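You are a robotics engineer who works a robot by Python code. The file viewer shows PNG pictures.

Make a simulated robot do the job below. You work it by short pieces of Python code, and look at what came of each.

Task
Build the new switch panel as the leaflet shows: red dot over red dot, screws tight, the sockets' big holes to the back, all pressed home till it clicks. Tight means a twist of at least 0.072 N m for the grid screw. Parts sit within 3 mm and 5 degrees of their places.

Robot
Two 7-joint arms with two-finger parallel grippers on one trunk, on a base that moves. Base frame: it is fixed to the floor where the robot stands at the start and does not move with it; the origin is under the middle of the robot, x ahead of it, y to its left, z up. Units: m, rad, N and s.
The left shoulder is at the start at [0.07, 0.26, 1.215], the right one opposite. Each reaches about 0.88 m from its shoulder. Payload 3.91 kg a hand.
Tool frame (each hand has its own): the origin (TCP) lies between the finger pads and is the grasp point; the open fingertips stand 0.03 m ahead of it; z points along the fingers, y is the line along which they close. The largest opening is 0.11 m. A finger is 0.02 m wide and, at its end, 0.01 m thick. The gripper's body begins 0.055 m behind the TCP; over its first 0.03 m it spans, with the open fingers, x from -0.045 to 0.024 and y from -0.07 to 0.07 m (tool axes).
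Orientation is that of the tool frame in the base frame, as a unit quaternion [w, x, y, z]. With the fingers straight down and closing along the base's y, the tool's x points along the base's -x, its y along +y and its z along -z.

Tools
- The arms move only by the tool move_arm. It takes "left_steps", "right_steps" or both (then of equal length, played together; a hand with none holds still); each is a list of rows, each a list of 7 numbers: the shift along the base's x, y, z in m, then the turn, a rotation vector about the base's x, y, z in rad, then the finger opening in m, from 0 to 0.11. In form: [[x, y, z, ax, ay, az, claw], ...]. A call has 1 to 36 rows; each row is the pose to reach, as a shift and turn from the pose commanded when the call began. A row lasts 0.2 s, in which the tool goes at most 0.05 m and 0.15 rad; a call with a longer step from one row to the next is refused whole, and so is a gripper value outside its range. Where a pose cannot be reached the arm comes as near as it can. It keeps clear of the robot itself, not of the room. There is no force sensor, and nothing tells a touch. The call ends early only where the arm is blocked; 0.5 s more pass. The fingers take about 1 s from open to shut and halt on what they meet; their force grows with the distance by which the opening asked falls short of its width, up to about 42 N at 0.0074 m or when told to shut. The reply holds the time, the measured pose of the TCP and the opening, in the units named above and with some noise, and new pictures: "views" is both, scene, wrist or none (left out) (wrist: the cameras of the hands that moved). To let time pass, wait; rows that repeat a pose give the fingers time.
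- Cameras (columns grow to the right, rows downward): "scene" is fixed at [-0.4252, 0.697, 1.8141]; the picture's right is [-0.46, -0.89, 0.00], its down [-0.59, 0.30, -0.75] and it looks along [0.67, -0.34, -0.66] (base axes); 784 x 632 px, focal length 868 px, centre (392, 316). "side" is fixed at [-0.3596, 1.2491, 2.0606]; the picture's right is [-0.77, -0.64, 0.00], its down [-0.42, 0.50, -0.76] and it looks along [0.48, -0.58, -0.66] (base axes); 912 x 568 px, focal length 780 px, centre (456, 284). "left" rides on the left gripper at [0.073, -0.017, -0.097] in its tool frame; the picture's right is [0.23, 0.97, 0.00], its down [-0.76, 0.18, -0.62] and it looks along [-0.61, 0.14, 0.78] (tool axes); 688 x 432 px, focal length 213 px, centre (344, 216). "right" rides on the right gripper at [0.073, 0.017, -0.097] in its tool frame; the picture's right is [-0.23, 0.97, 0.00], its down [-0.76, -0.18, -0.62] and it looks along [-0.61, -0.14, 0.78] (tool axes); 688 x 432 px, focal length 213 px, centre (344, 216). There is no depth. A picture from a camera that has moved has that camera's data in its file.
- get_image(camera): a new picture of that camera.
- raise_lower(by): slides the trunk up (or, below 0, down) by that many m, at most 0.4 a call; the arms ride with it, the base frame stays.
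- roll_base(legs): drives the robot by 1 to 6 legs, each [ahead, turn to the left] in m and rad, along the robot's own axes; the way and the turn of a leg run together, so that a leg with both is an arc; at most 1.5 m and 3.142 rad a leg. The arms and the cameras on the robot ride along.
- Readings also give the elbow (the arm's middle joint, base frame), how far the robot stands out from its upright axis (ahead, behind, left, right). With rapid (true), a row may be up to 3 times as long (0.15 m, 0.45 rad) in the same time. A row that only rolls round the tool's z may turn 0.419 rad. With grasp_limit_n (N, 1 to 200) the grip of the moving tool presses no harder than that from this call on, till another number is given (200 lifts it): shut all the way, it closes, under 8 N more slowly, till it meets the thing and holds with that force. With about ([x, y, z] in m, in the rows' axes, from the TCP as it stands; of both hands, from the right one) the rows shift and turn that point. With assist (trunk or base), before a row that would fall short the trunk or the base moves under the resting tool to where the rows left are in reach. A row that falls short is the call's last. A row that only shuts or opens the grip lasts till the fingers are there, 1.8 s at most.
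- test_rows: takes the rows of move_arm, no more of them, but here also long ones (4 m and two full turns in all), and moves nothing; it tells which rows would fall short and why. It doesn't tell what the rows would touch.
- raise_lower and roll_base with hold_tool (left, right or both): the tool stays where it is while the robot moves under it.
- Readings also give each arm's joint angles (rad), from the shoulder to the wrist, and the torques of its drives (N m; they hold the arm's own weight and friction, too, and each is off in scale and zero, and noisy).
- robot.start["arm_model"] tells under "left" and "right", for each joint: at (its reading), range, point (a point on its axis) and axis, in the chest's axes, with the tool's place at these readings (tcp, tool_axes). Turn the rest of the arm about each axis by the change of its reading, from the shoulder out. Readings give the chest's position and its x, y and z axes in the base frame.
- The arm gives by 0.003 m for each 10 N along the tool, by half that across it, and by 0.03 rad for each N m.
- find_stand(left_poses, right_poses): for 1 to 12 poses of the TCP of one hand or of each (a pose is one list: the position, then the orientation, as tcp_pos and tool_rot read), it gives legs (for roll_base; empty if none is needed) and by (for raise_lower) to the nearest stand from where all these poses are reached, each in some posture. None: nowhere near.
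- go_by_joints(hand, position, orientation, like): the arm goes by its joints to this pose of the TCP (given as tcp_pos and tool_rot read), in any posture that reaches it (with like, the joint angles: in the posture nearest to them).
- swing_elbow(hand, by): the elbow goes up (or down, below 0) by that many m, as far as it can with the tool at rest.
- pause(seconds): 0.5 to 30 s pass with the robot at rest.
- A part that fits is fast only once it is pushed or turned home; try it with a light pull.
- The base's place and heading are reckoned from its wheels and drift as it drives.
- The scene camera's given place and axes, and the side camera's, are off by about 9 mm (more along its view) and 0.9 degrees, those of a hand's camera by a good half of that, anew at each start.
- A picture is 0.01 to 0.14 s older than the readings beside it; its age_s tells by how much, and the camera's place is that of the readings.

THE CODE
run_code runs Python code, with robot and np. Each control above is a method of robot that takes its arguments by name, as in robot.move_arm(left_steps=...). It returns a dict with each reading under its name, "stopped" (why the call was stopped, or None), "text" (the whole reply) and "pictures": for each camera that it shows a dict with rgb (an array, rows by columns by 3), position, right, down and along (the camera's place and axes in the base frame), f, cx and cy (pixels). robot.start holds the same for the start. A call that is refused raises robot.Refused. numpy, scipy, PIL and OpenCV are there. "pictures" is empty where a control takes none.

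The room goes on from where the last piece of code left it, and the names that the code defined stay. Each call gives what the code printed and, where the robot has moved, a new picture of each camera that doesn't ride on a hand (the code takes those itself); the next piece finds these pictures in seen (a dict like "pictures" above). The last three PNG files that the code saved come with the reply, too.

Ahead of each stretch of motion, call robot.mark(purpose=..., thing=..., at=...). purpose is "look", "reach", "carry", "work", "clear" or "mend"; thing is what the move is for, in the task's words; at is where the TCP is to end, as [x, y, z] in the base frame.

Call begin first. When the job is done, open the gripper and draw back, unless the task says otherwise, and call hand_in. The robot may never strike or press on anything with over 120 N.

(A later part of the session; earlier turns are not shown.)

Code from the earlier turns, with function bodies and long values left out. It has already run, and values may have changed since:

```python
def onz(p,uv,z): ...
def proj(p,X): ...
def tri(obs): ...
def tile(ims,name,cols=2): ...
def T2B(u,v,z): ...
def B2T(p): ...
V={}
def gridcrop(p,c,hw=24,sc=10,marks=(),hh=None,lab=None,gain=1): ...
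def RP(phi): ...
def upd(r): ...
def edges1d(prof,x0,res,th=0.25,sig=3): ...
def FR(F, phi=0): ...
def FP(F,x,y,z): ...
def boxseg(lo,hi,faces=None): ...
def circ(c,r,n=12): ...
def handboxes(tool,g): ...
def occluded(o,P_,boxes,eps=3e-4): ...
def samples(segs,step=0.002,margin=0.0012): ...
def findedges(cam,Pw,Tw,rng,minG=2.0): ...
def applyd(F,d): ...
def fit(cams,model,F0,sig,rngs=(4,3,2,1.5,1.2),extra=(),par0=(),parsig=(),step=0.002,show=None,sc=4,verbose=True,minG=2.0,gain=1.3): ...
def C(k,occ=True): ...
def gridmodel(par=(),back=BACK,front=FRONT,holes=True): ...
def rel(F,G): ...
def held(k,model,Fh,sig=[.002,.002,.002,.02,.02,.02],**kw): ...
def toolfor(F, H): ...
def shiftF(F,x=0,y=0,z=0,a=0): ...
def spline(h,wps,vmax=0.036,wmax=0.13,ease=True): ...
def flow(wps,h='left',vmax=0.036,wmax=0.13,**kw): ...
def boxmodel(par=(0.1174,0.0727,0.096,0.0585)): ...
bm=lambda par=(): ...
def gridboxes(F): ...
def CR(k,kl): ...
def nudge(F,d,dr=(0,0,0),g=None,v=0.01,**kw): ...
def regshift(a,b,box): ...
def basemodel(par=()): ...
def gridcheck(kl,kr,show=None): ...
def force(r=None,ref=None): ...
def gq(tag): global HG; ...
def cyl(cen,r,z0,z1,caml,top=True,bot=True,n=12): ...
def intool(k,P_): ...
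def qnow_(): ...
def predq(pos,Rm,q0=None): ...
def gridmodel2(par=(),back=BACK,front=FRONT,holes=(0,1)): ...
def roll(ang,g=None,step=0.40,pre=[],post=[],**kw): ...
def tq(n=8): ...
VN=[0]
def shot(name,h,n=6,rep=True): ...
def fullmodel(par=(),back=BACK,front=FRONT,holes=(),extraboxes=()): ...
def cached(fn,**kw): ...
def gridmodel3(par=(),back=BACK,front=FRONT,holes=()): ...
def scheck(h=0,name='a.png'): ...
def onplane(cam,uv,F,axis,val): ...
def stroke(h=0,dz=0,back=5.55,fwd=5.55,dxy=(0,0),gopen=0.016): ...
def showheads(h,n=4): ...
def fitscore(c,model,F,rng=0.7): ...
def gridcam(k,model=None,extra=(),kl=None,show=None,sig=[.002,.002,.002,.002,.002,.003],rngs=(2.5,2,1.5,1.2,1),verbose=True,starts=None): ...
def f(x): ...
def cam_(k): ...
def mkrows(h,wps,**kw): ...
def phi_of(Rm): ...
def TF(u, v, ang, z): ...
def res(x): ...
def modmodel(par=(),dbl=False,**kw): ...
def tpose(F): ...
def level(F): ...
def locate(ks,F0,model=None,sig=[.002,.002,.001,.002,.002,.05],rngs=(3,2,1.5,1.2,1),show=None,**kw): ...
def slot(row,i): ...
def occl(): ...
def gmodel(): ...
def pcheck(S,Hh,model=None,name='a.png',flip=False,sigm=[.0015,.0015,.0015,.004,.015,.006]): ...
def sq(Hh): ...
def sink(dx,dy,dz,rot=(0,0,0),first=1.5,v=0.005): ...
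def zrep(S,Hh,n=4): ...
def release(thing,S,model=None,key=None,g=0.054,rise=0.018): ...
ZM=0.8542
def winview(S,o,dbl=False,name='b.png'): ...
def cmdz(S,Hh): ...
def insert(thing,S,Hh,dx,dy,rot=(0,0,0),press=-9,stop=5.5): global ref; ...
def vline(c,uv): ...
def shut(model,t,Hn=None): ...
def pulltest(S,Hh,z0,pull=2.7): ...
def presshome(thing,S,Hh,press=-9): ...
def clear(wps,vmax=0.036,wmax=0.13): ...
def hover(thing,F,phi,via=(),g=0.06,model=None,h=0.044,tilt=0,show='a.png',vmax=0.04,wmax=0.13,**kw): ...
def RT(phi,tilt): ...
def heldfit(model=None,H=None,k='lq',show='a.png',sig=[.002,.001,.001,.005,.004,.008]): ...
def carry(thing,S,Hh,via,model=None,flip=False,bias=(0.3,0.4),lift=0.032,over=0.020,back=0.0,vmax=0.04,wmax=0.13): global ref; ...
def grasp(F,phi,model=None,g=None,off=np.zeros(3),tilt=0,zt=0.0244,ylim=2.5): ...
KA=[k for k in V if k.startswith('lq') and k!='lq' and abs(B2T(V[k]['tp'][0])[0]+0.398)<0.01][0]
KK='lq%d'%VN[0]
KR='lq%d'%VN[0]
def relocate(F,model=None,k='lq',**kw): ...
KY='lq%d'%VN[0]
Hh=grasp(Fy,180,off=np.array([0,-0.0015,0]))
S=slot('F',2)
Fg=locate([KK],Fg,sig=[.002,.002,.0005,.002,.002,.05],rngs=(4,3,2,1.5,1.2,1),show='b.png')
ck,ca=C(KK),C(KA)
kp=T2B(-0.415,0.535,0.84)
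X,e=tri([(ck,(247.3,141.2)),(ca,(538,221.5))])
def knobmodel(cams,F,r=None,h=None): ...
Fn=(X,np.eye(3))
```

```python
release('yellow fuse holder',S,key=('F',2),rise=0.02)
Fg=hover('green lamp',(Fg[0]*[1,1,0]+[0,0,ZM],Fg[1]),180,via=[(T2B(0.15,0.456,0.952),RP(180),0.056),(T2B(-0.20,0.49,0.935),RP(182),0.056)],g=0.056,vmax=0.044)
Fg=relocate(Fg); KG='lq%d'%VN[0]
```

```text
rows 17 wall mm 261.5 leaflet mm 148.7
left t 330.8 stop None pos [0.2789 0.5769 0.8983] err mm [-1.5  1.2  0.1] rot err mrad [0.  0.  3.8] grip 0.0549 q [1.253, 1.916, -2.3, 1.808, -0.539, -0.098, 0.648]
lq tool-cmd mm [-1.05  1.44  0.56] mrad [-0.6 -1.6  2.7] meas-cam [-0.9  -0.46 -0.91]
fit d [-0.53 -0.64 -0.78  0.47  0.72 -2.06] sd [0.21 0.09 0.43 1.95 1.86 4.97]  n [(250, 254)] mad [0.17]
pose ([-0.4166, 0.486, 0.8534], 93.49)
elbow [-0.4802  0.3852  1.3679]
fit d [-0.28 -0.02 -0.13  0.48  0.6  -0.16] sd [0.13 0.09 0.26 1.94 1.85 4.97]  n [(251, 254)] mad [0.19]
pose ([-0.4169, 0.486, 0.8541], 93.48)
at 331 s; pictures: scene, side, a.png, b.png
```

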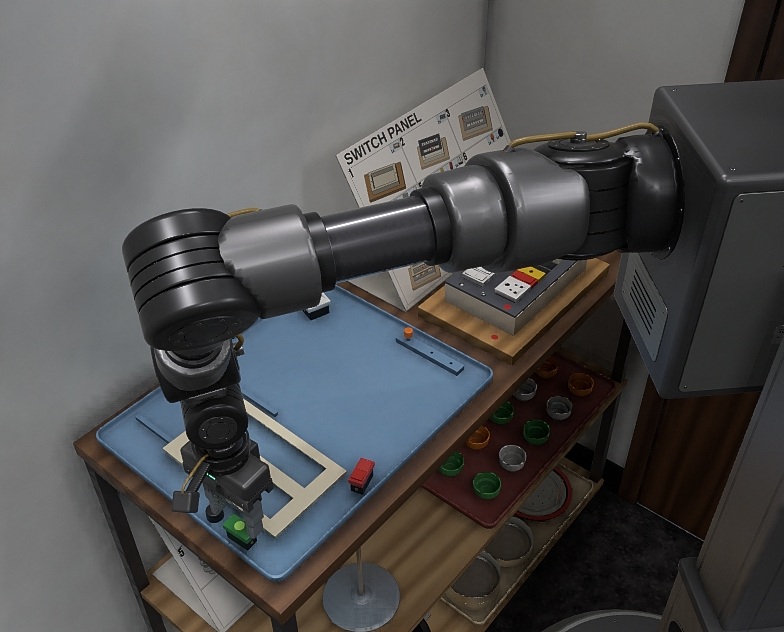

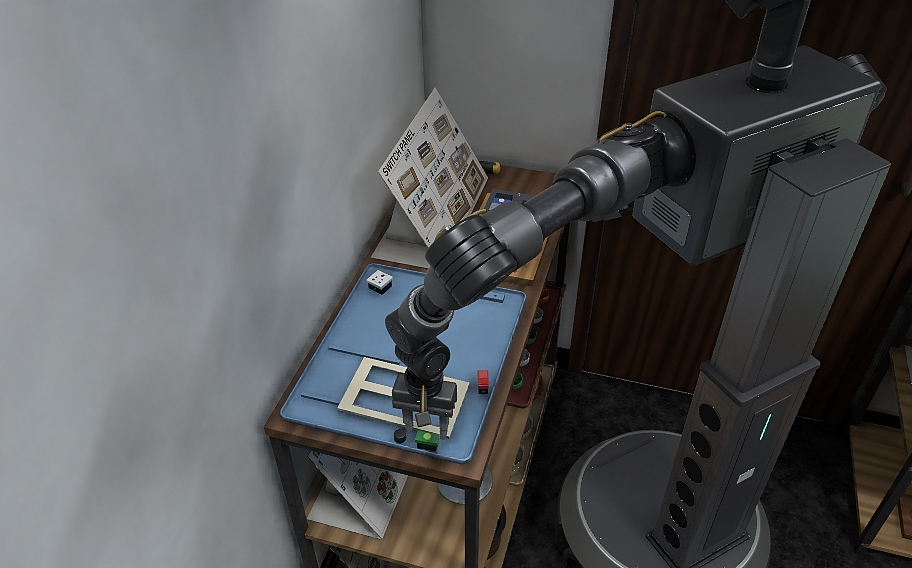

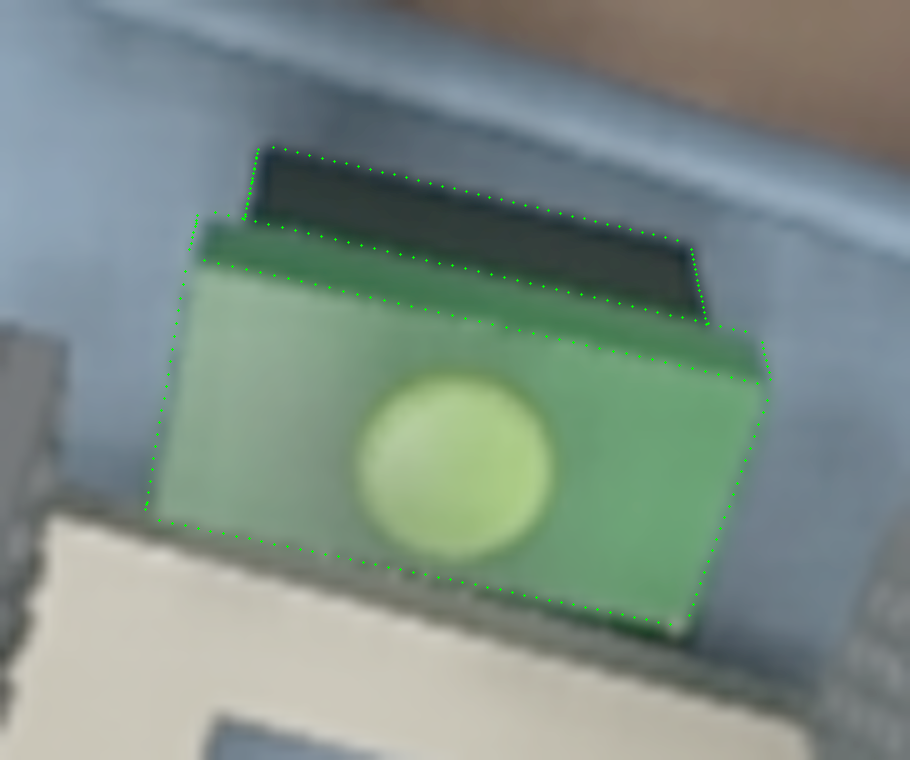

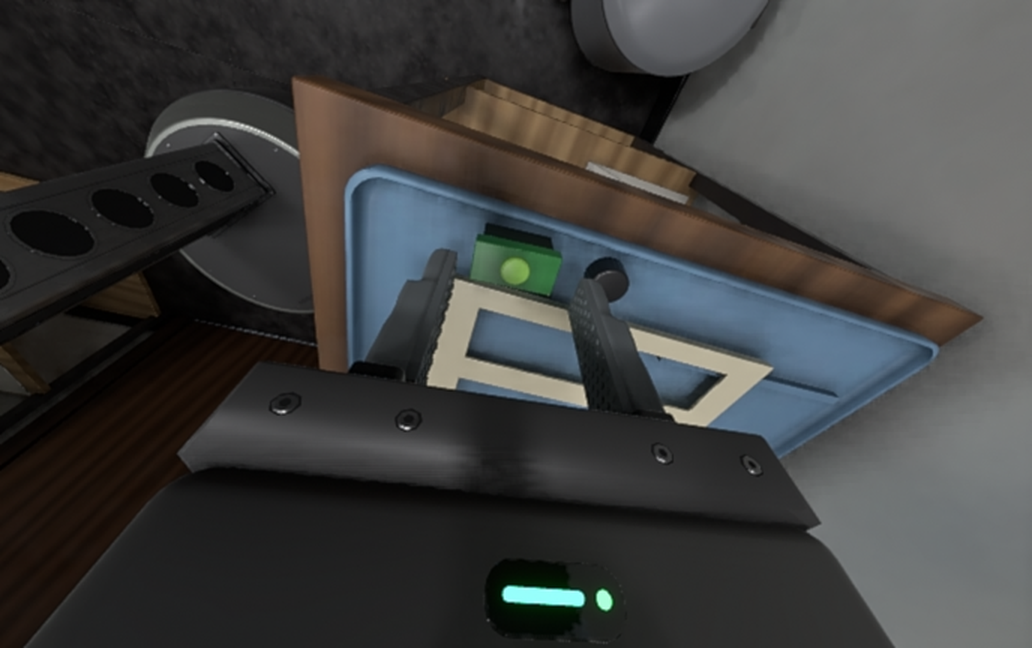

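```python
Hh=grasp(Fg,180,off=np.array([0.0004,-0.0008,0]))
S=slot('F',3)
o=carry('green lamp',S,Hh,[(T2B(-0.31,0.487,0.928),RP(183)),(T2B(-0.02,0.472,0.95),RP(181)),(T2B(0.16,0.454,0.969),RP(180))],flip=True,bias=(0.1,0.4),lift=0.028,vmax=0.044)
winview(S,o)
```

```text
left t 331.9 stop None pos [0.2792 0.5765 0.8795] err mm [-0.6  1.2  1.7] rot err mrad [0.  0.  3.3] grip 0.0549 q [1.279, 1.857, -2.41, 1.768, -0.45, -0.096, 0.663]
fit d [0.47 0.61 0.05 0.22 0.29 8.11] sd [0.21 0.09 0.4  1.94 1.83 4.95]  n [(247, 253)] mad [0.2]
pose ([-0.4165, 0.4866, 0.8541], 93.95)
in tool [-0.33  0.12 25.22]
left t 333.0 stop None pos [0.2794 0.5767 0.8795] err mm [-0.4  1.4  1.7] rot err mrad [-1.  -1.7 -2.9] grip 0.0427 q [1.278, 1.855, -2.409, 1.766, -0.45, -0.094, 0.658]
fit d [0.44 0.05 0.29 0.22 0.   1.68] sd [0.24 0.14 0.44 4.67 3.08 4.65]  n [(193, 196)] mad [0.16]
held at [ 0.12 -0.05 24.93] rot [ 0.2 -0.  -1.7]
rows 19 wall mm 264.6 leaflet mm 153.5
left t 337.9 stop None pos [ 0.5207 -0.067   0.947 ] err mm [-0.5 -0.   0.7] rot err mrad [ 3.  -3.1  5.1] grip 0.0427 q [1.457, 0.279, -1.89, 1.45, -1.21, -0.07, 1.96]
elbow [0.0602 0.5169 1.3007]
lq grid seen at [-0.11  0.1  -0.09 -0.57  0.31 -0.6 ] score 237
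rq grid seen at [-0.44  0.36 -0.38  0.24  1.51 -2.25] score 476
fit d [ 0.21 -0.66  0.66 -0.28  0.92 -1.13] sd [0.09 0.21 0.16 3.77 3.56 3.65]  n [(191, 211), (140, 141)] mad [0.17, 0.33]
via hand [ 0.07 -0.36 24.86] | both: top [-0.14  0.3  25.53] bottom [-0.15  0.38] rot [3.  0.2 4.5] | cmd [ 0.12  0.41 23.2 ] F [0. 0. 0.]
at 338 s; pictures: scene, side, a.png, b.png
```

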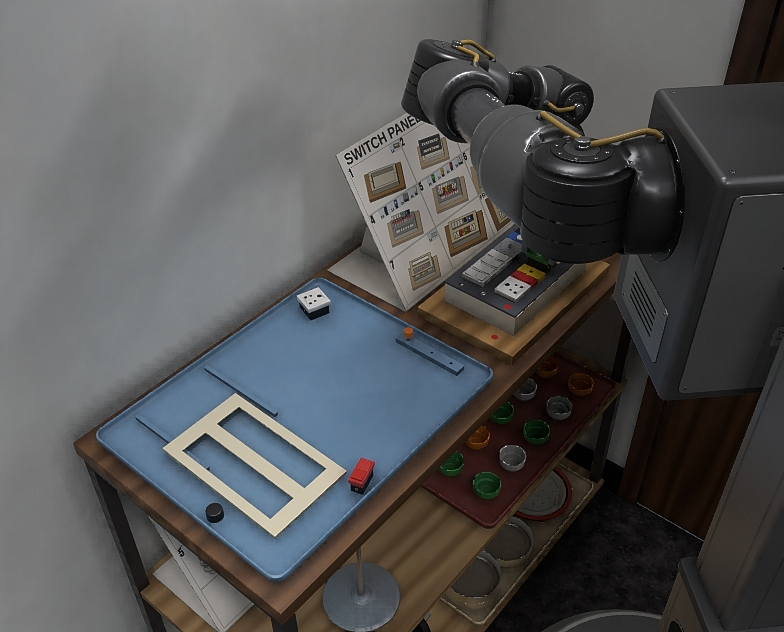

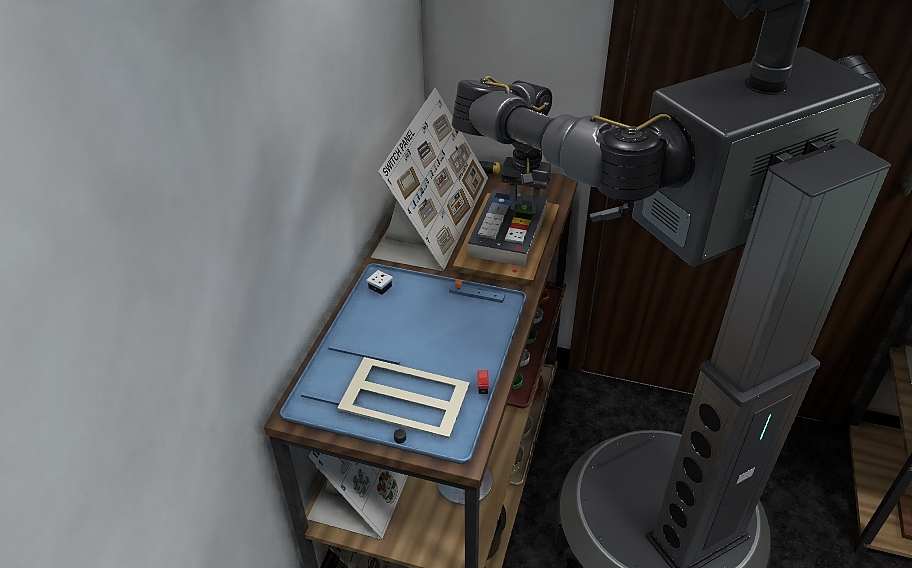

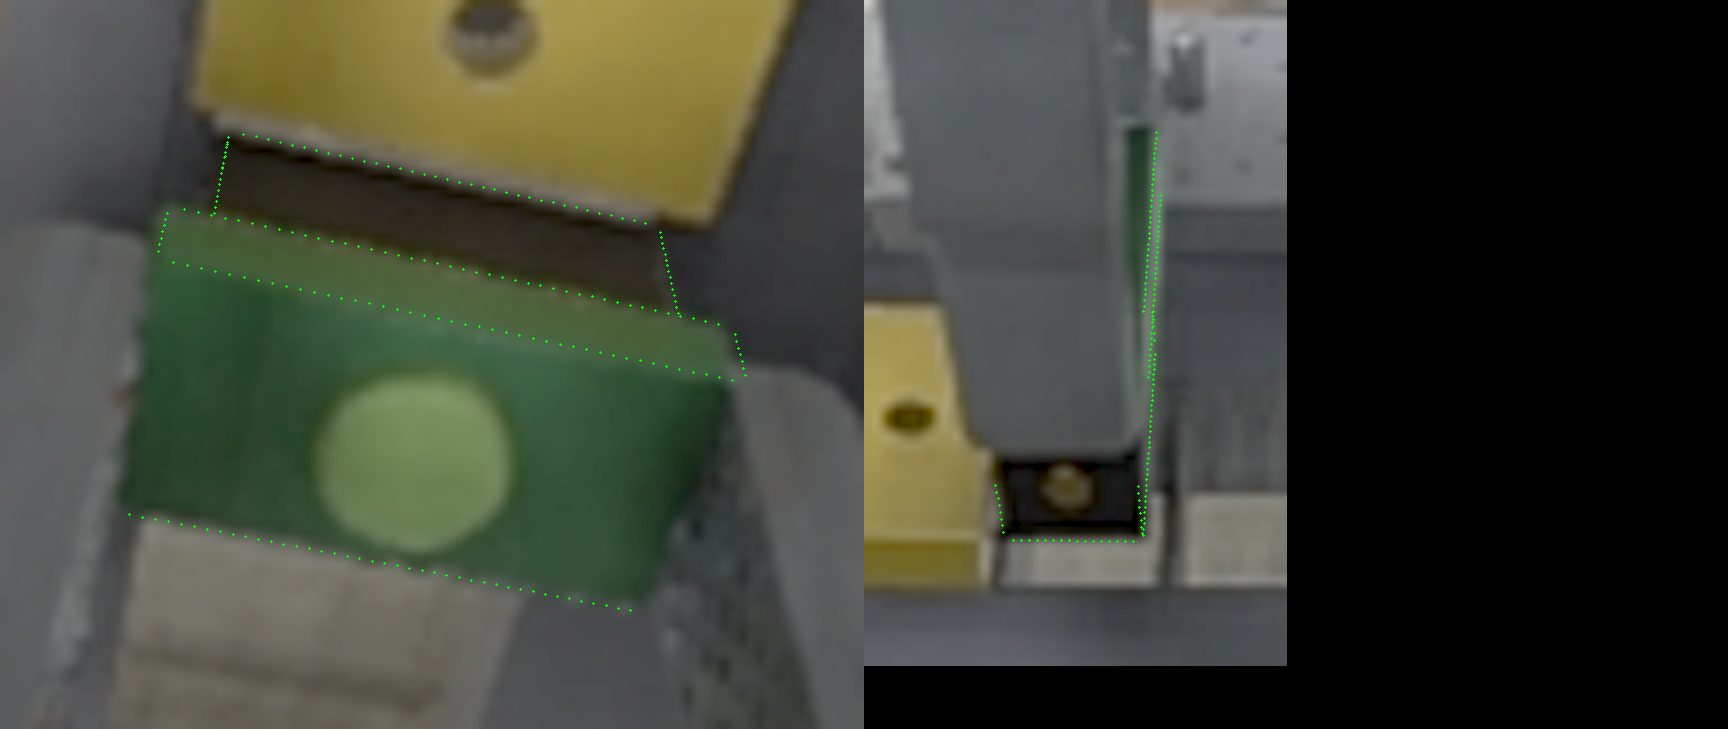

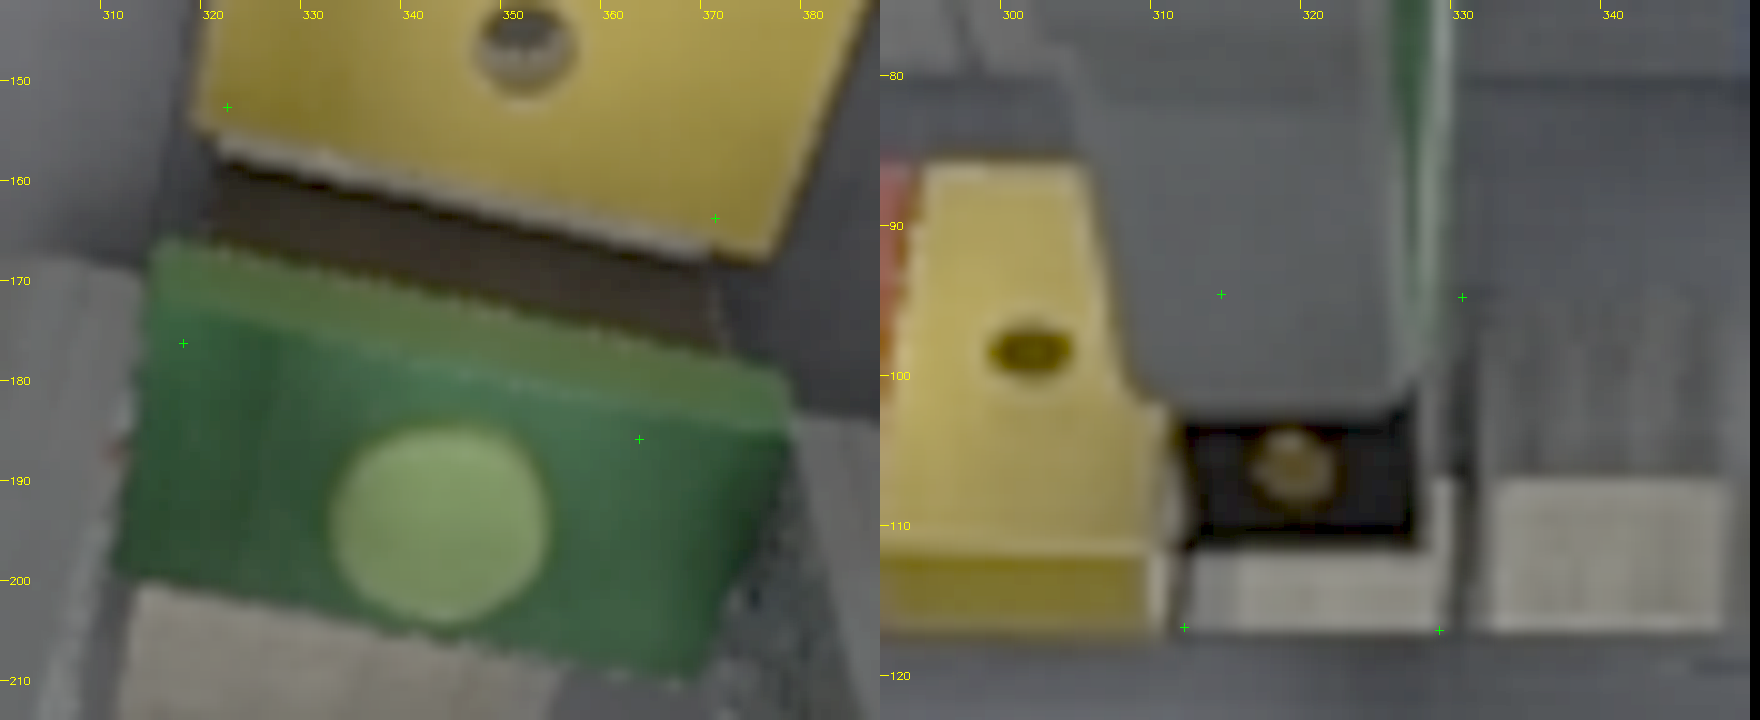

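```python
insert('green lamp',S,Hh,0.3,0.0,press=-10)
```

```text
left t 339.1 stop None pos [ 0.5202 -0.0656  0.93  ] err mm [-1.2  1.6  1.4] rot err mrad [ 1.4 -2.   4. ] grip 0.0427 q [1.433, 0.267, -1.923, 1.41, -1.166, -0.072, 1.936]
  top read [-1.03  1.51  6.59] cmd [0.42 0.41 5.5 ] F [-1.4  0.1  5.3] w 0.0427
  top read [ 0.21  0.2  -0.23] cmd [  0.42   0.41 -10.  ] F [ 0.5  2.9 17.4] w 0.0427
  top read [ 0.31  1.2  -0.36] cmd [0.42 0.41 2.54] F [ -0.4  -0.7 -11.3] w 0.0427
at 341 s; pictures: scene, side, a.png
```

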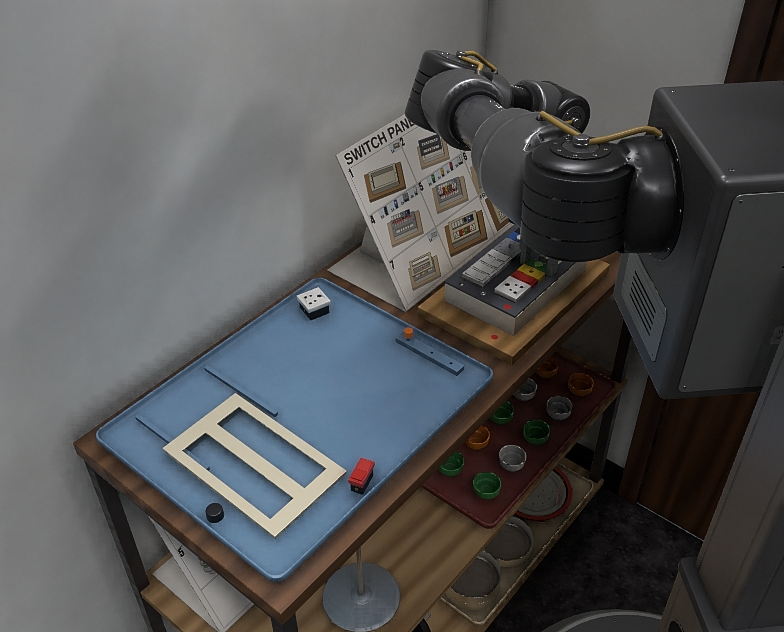

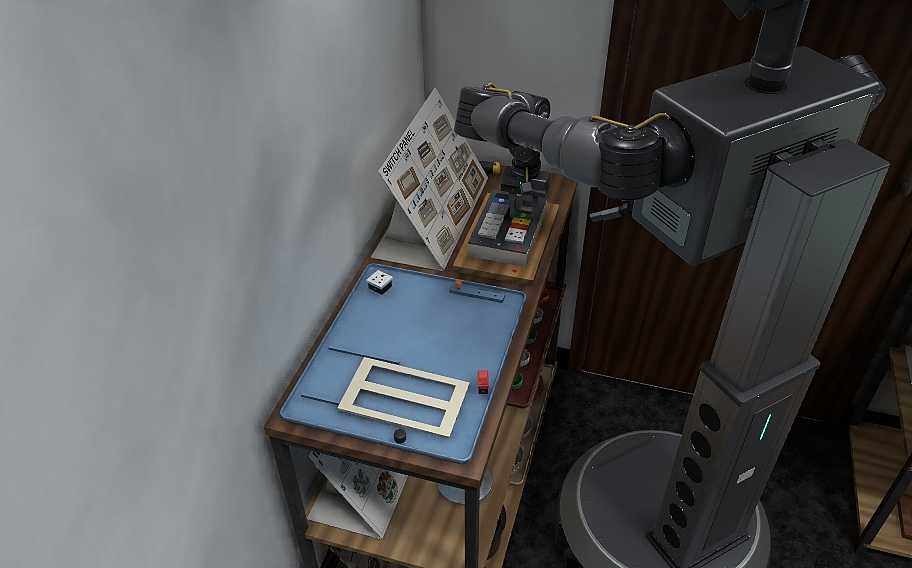

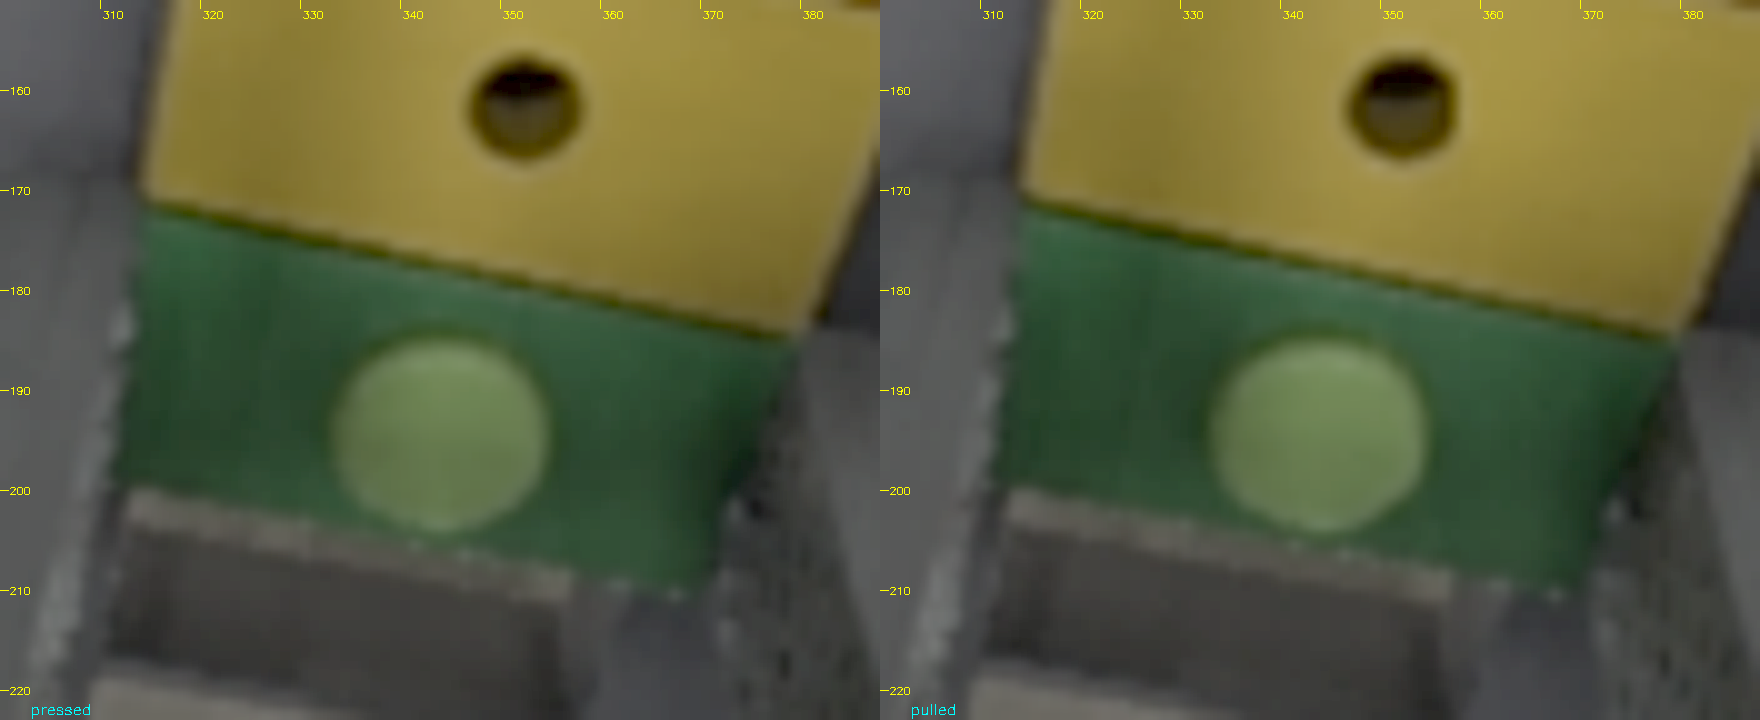

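```python
Frb=locate([KY],TF(-0.241,0.422,14,ZM),sig=[.003,.003,.0005,.002,.002,.06],rngs=(4,3,2,1.5,1.2,1))
release('green lamp',S,key=('F',3),rise=0.02)
Frb=hover('red switch',(Frb[0]*[1,1,0]+[0,0,ZM],Frb[1]),180,via=[(T2B(0.17,0.453,0.952),RP(172),0.056),(T2B(-0.10,0.445,0.935),RP(130),0.057)],g=0.057,vmax=0.044,wmax=0.14)
Frb=relocate(Frb); KRB='lq%d'%VN[0]
```

```text
fit d [ 1.89 -2.26  0.22  0.02 -0.12 11.47] sd [ 1.09  0.98  0.46  2.    1.99 52.92]  n [(45, 46)] mad [0.12]
pose ([-0.2427, 0.4196, 0.8544], 14.66)
rows 14 wall mm 294.5 leaflet mm 158.2
left t 346.2 stop None pos [0.2883 0.3915 0.8974] err mm [ 0.3  1.6 -0.8] rot err mrad [-0.7  1.9  0.3] grip 0.0558 q [1.145, 1.613, -2.224, 2.257, -0.602, -0.574, -0.197]
lq tool-cmd mm [-0.01  2.29 -0.48] mrad [1.1 2.4 0.3] meas-cam [ 0.58 -1.44 -0.65]
fit d [-2.06  0.49 -0.61 -0.03  1.15 27.36] sd [0.2  0.09 0.43 1.96 1.92 5.49]  n [(251, 254)] mad [0.24]
pose ([-0.2428, 0.4217, 0.8536], 16.22)
elbow [-0.4125  0.4702  1.3309]
fit d [-0.26  0.02 -0.07  0.07  1.12  0.55] sd [0.14 0.09 0.27 1.96 1.9  5.47]  n [(250, 253)] mad [0.25]
pose ([-0.2428, 0.422, 0.8541], 16.26)
at 346 s; pictures: scene, side, a.png, b.png
```

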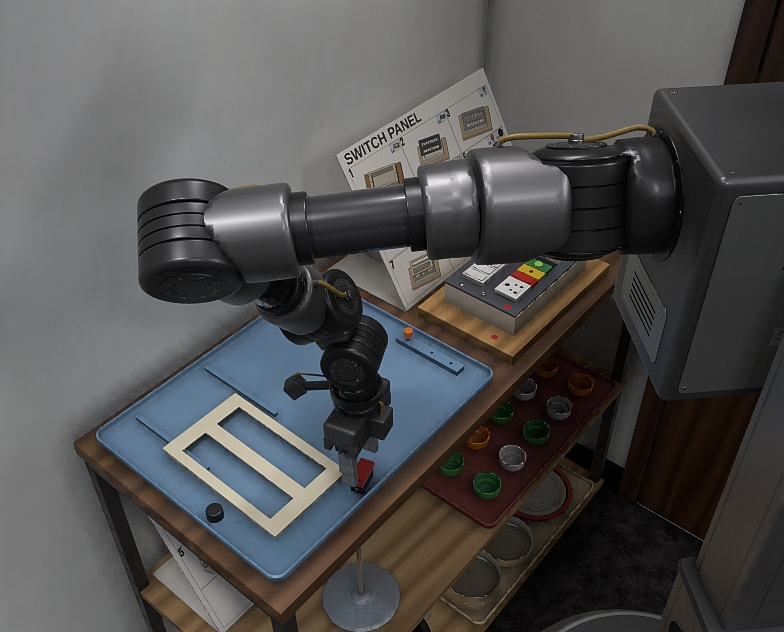

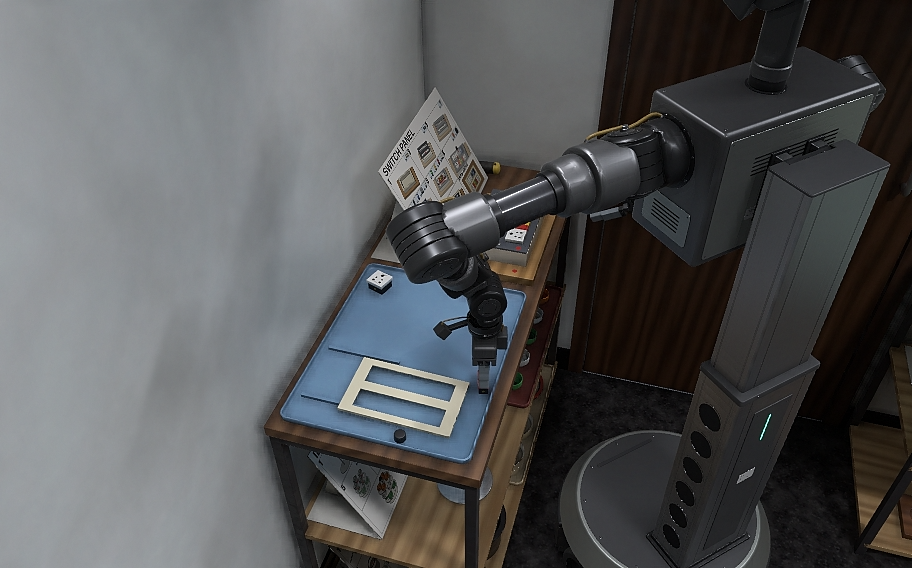

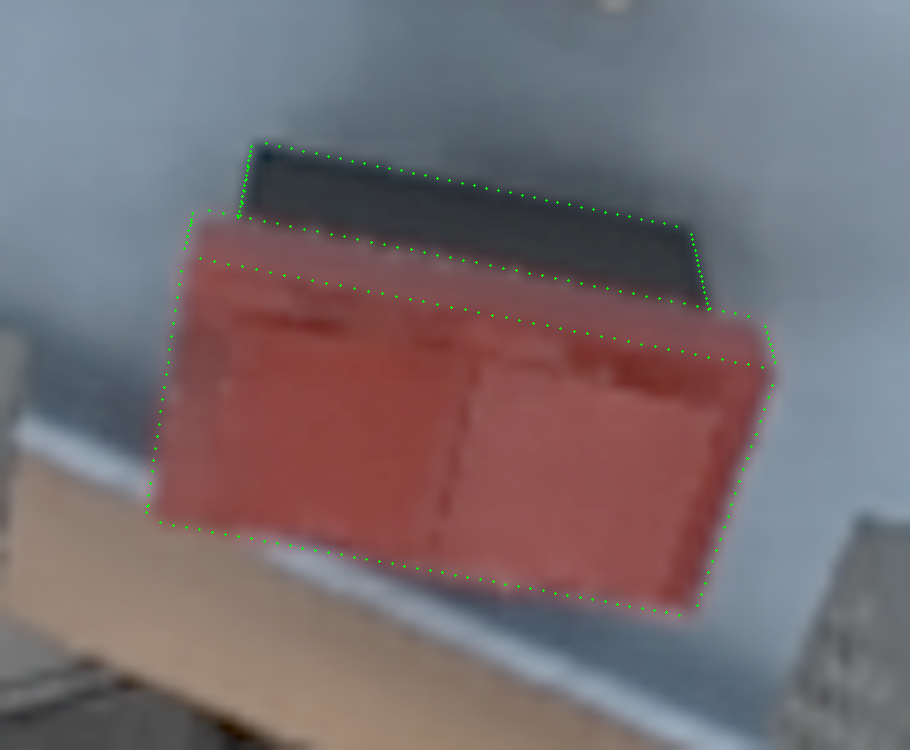

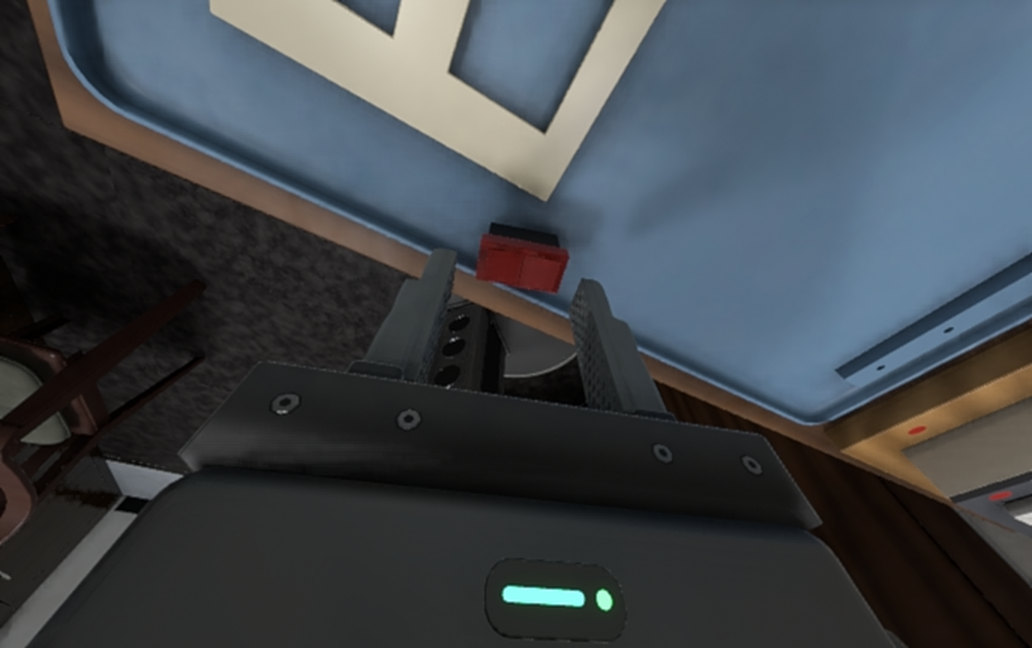

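```python
Hh=grasp(Frb,180,off=np.array([0.0,-0.0012,0]))
S=slot('F',4)
o=carry('red switch',S,Hh,[(T2B(-0.14,0.44,0.928),RP(122)),(T2B(0.04,0.452,0.955),RP(150)),(T2B(0.18,0.452,0.97),RP(172))],flip=True,bias=(0.3,0.4),lift=0.026,vmax=0.044,wmax=0.14)
winview(S,o)
```

```text
left t 347.4 stop None pos [0.2913 0.3906 0.8781] err mm [ 1.1  0.8 -0.4] rot err mrad [1.2 2.6 0.3] grip 0.0558 q [1.105, 1.553, -2.253, 2.201, -0.513, -0.574, -0.188]
fit d [ 0.25  0.41 -0.54  0.04  1.1  -0.53] sd [0.19 0.09 0.34 1.96 1.91 4.9 ]  n [(247, 251)] mad [0.19]
pose ([-0.2424, 0.4219, 0.8536], 16.23)
in tool [-0.94 -0.29 24.77]
left t 348.5 stop None pos [0.291  0.3901 0.8777] err mm [ 0.8  0.3 -0.8] rot err mrad [1.2 2.6 0.3] grip 0.0428 q [1.103, 1.552, -2.251, 2.201, -0.511, -0.576, -0.187]
fit d [ 0.08  0.14  1.18 -0.34 -3.95 -0.58] sd [0.24 0.14 0.43 4.63 3.27 4.63]  n [(190, 193)] mad [0.15]
held at [-0.86 -0.14 23.59] rot [-0.3  3.9  0.6]
rows 16 wall mm 292.8 leaflet mm 160.1
left t 352.6 stop None pos [ 0.5305 -0.0864  0.9438] err mm [ 0.8  0.8 -1.1] rot err mrad [-3.9 -6.6  2.3] grip 0.0428 q [1.447, 0.23, -1.88, 1.351, -1.206, -0.052, 1.908]
elbow [0.0709 0.5001 1.2967]
lq grid seen at [ 0.26  0.3  -0.69 -0.11  0.74 -1.45] score 224
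rq grid seen at [-0.08  0.51 -0.03  1.26  1.73 -2.04] score 441
fit d [-0.99  0.25 -1.65 -0.78 -0.1  -1.36] sd [0.08 0.12 0.15 3.72 3.98 3.5 ]  n [(170, 193), (140, 145)] mad [0.14, 0.11]
via hand [-0.26  1.45 23.34] | both: top [ 0.74  1.2  21.7 ] bottom [0.93 1.3 ] rot [ 3.3 -6.5 -1.3] | cmd [ 0.32  0.41 23.2 ] F [0. 0. 0.]
at 353 s; pictures: scene, side, a.png, b.png
```

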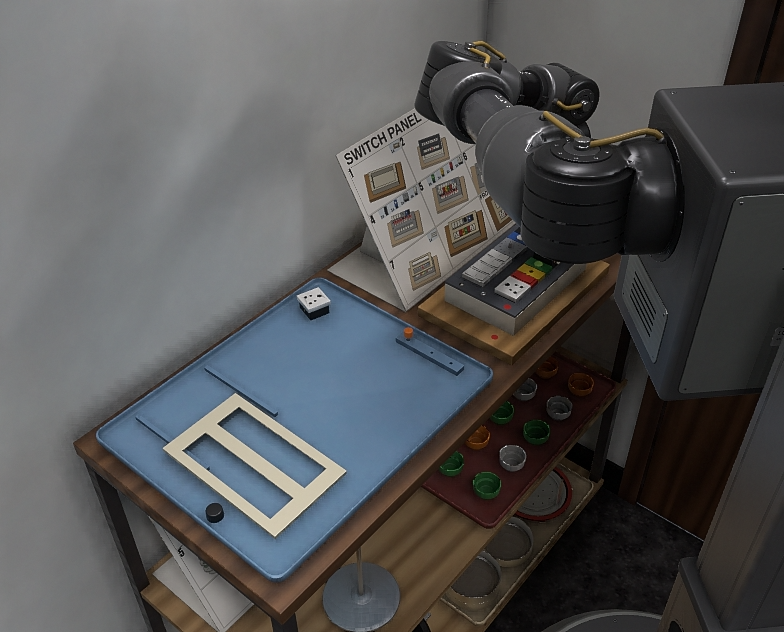

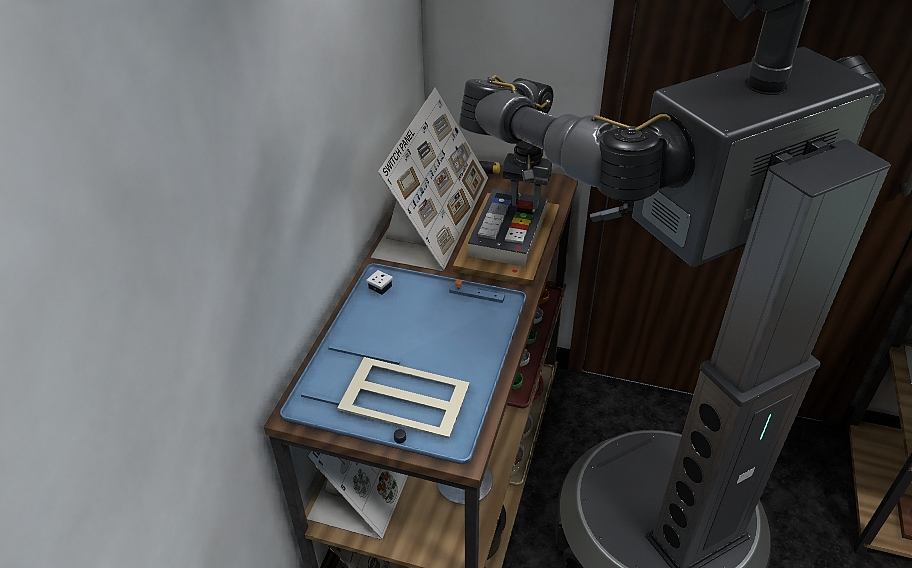

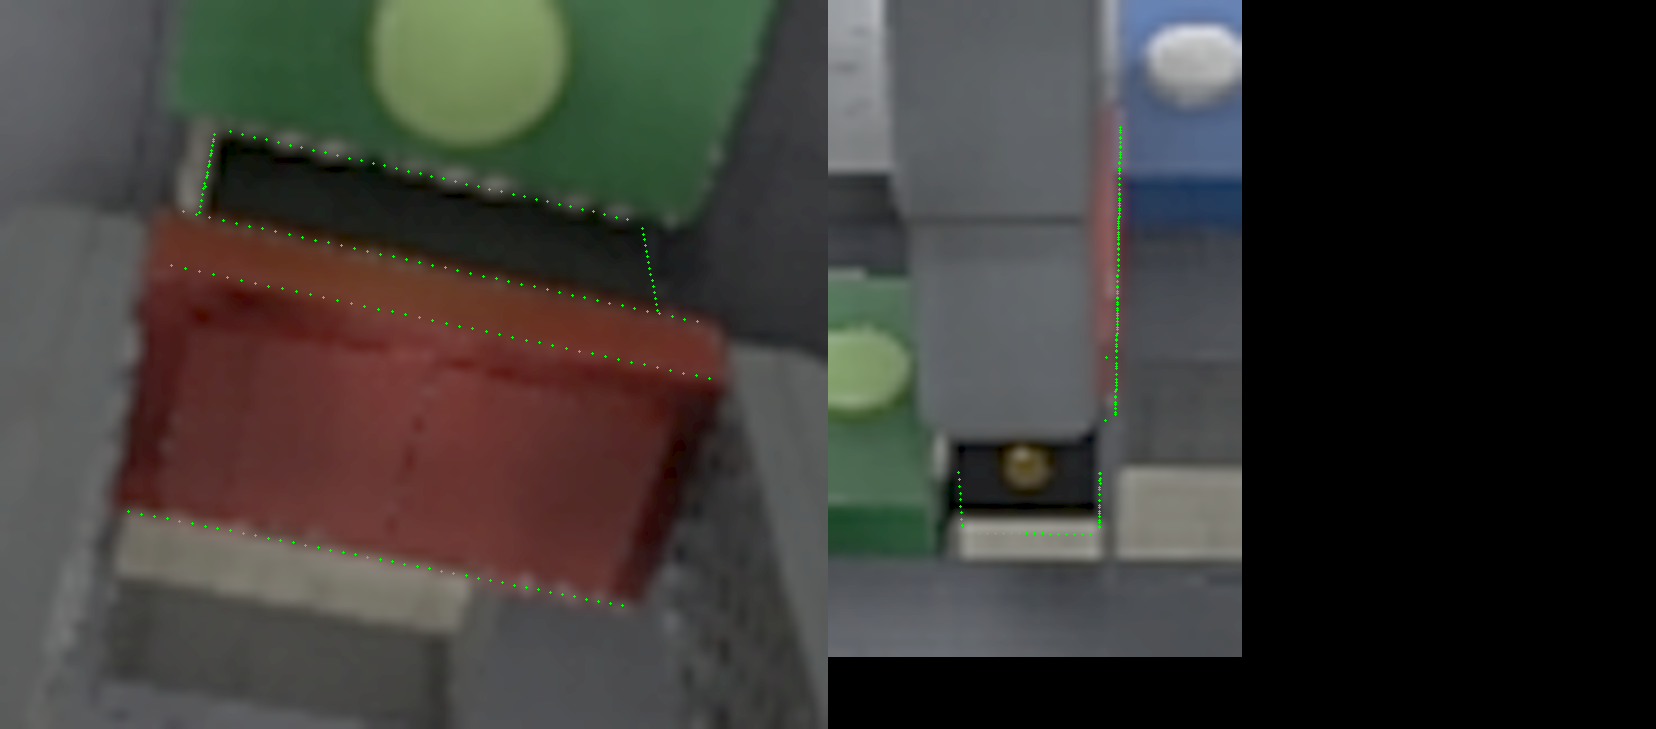

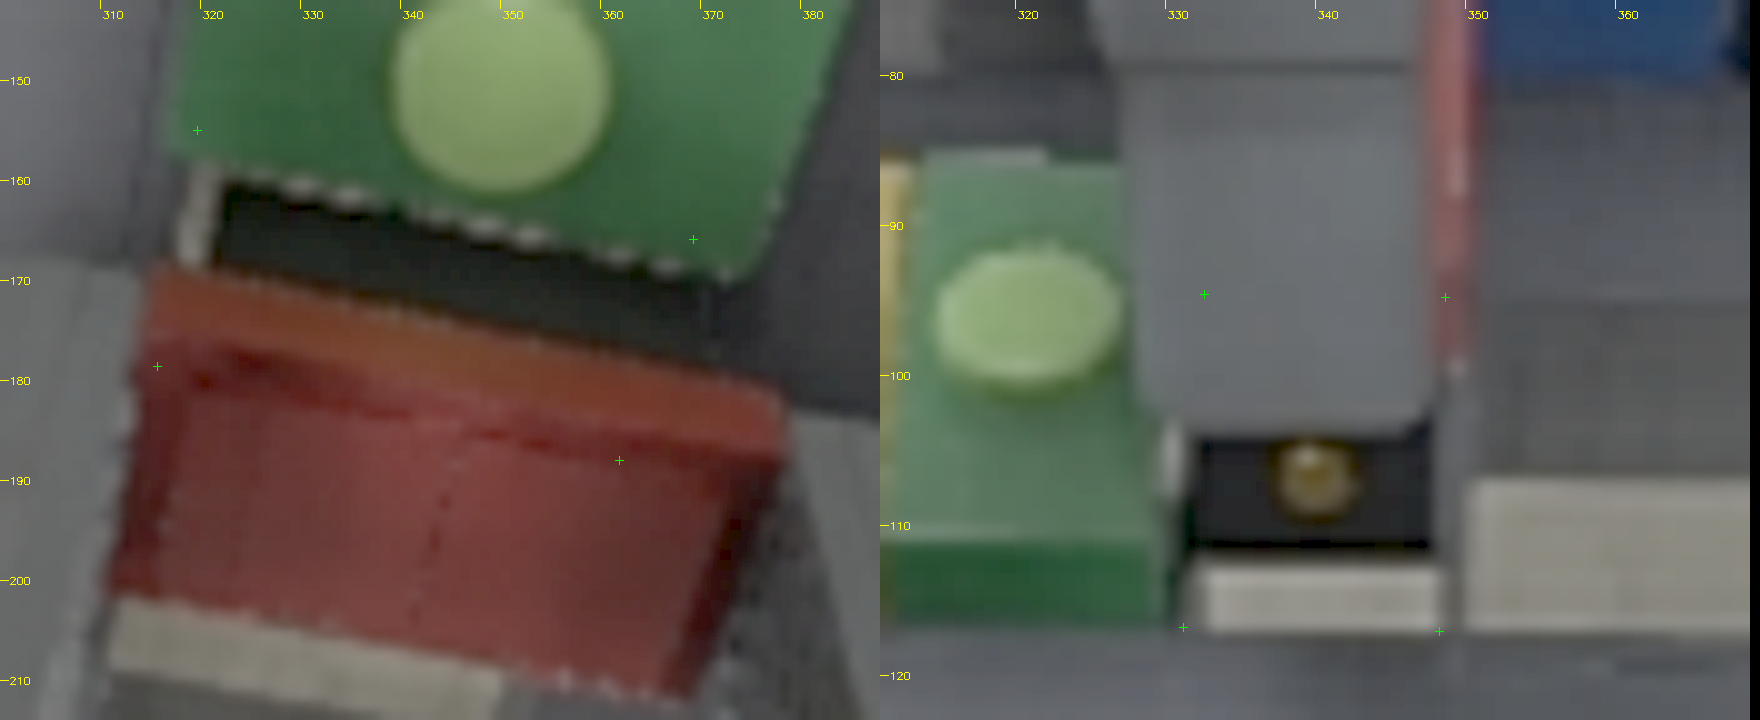

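```python
sink(-0.1,-0.95,9,first=0.6,v=0.0035); z=zrep(S,Hh)
assert z[0]-z[1]<2.6 and z[2]<7
insert('red switch',S,Hh,0.1,0.5,press=-10)
```

```text
left t 353.8 stop None pos [ 0.529  -0.0872  0.9358] err mm [ 0.2  0.2 -0.1] rot err mrad [-0.   2.8  2.3] grip 0.0428 q [1.431, 0.223, -1.885, 1.326, -1.199, -0.049, 1.894]
  top read [-0.27  0.21 14.34] cmd [ 0.22 -0.54 14.2 ] F [0.5 0.4 1.5] w 0.0428
left t 354.8 stop None pos [ 0.5295 -0.0868  0.9288] err mm [0.2 0.6 1.6] rot err mrad [ 1.1  4.5 -2.1] grip 0.0428 q [1.417, 0.216, -1.89, 1.307, -1.189, -0.054, 1.881]
  top read [0.35 0.69 7.28] cmd [ 0.32 -0.04  5.5 ] F [0.1 0.7 2.8] w 0.0428
  top read [-0.19  0.68  0.03] cmd [  0.32  -0.04 -10.  ] F [ 0.7  2.4 17.8] w 0.0428
  top read [-0.64  0.09 -0.38] cmd [ 0.32 -0.04  2.72] F [-0.4  0.2 -5.6] w 0.0428
at 357 s; pictures: scene, side, a.png
```

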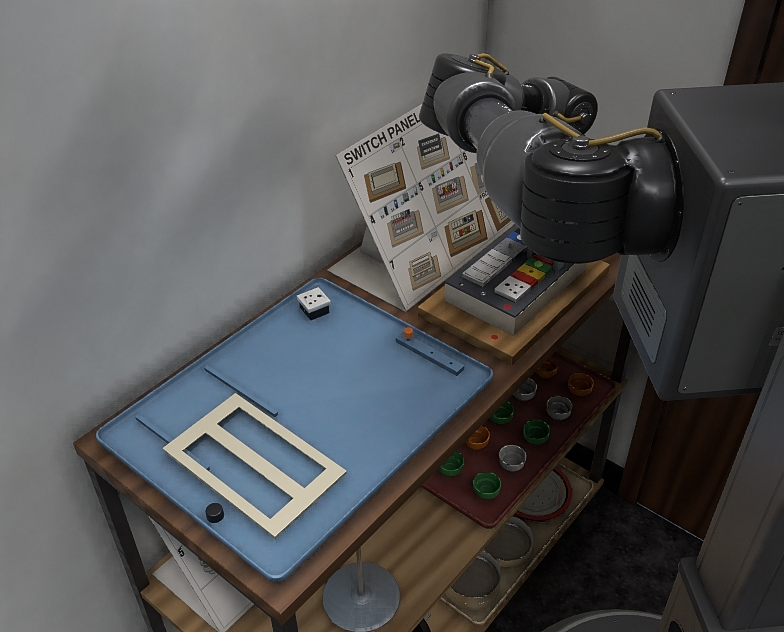

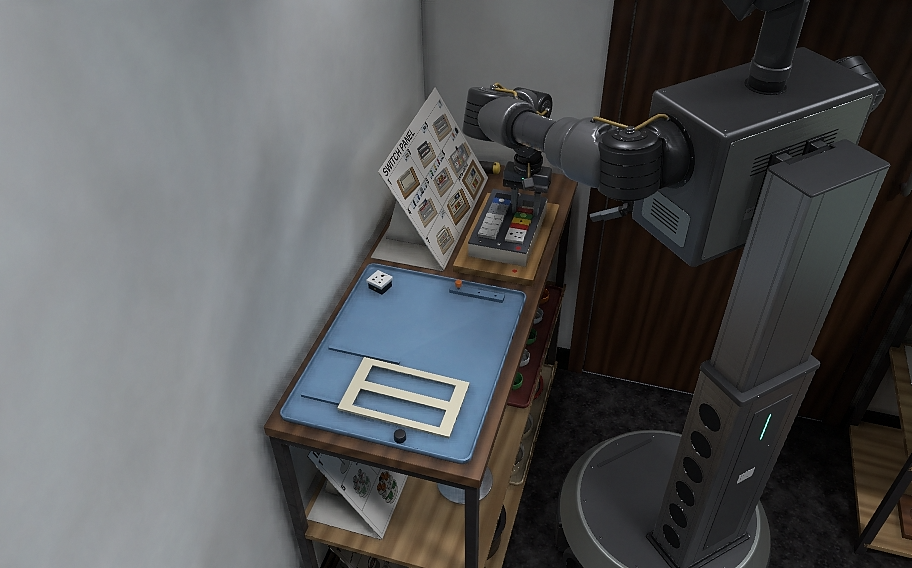

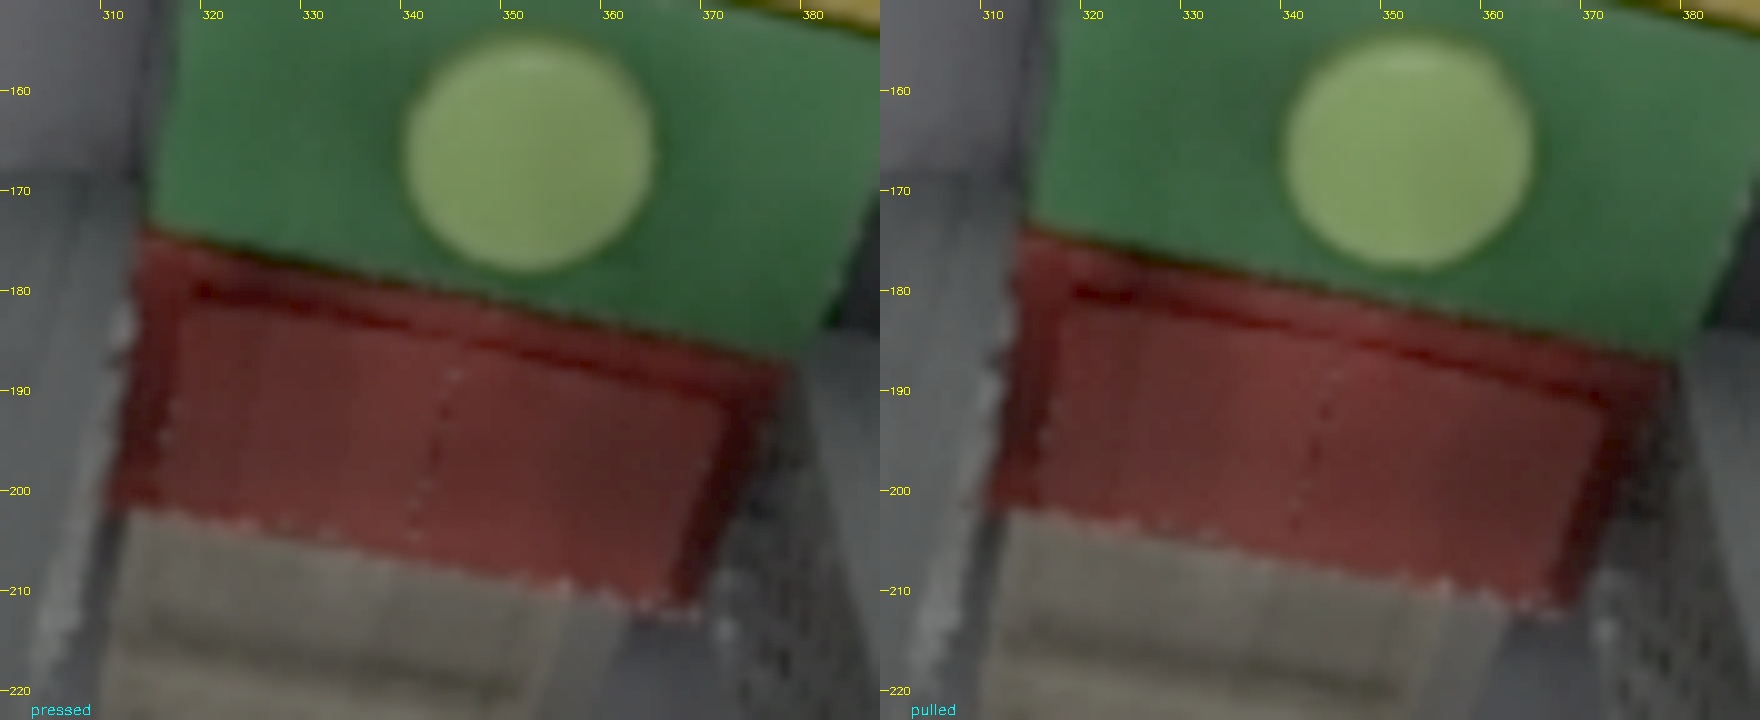

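```python
shot('sc','scene',6); shot('sd','side',6); cs,cd=cam_('sc'),cam_('sd')
tile([gridcrop(V['sc'],(372,230),60,6,hh=90,gain=1.4),gridcrop(V['sd'],(412,215),60,6,hh=90,gain=1.4)],'a.png',2)
for a,b in(((336.3,152.3),(378.3,168)),((407,310),(444,268.5))):
    X,e=tri([(cs,a),(cd,b)]); print(B2T(X),e)
cy=C(KY); cr_=C(KR)
for uv in((430.5,219.5),(493,238.5),(686,82)): print(B2T(onz(cy,uv,0.825)))
print(B2T(onz(cr_,(444.5,169),0.824)),B2T(onz(cr_,(551,153),0.825)))
```

```text
[0.0985 0.7599 1.0908] [array([ 0.2, -0.9]), array([0. , 0.7])]
[0.0975 0.6091 0.8281] [array([ 0.1, -0.8]), array([0.1, 0.6])]
[0.0963 0.611  0.825 ]
[0.1779 0.6181 0.825 ]
[0.1763 0.7824 0.825 ]
[0.0977 0.6087 0.824 ] [0.1764 0.6427 0.825 ]
at 357 s; pictures: a.png
```

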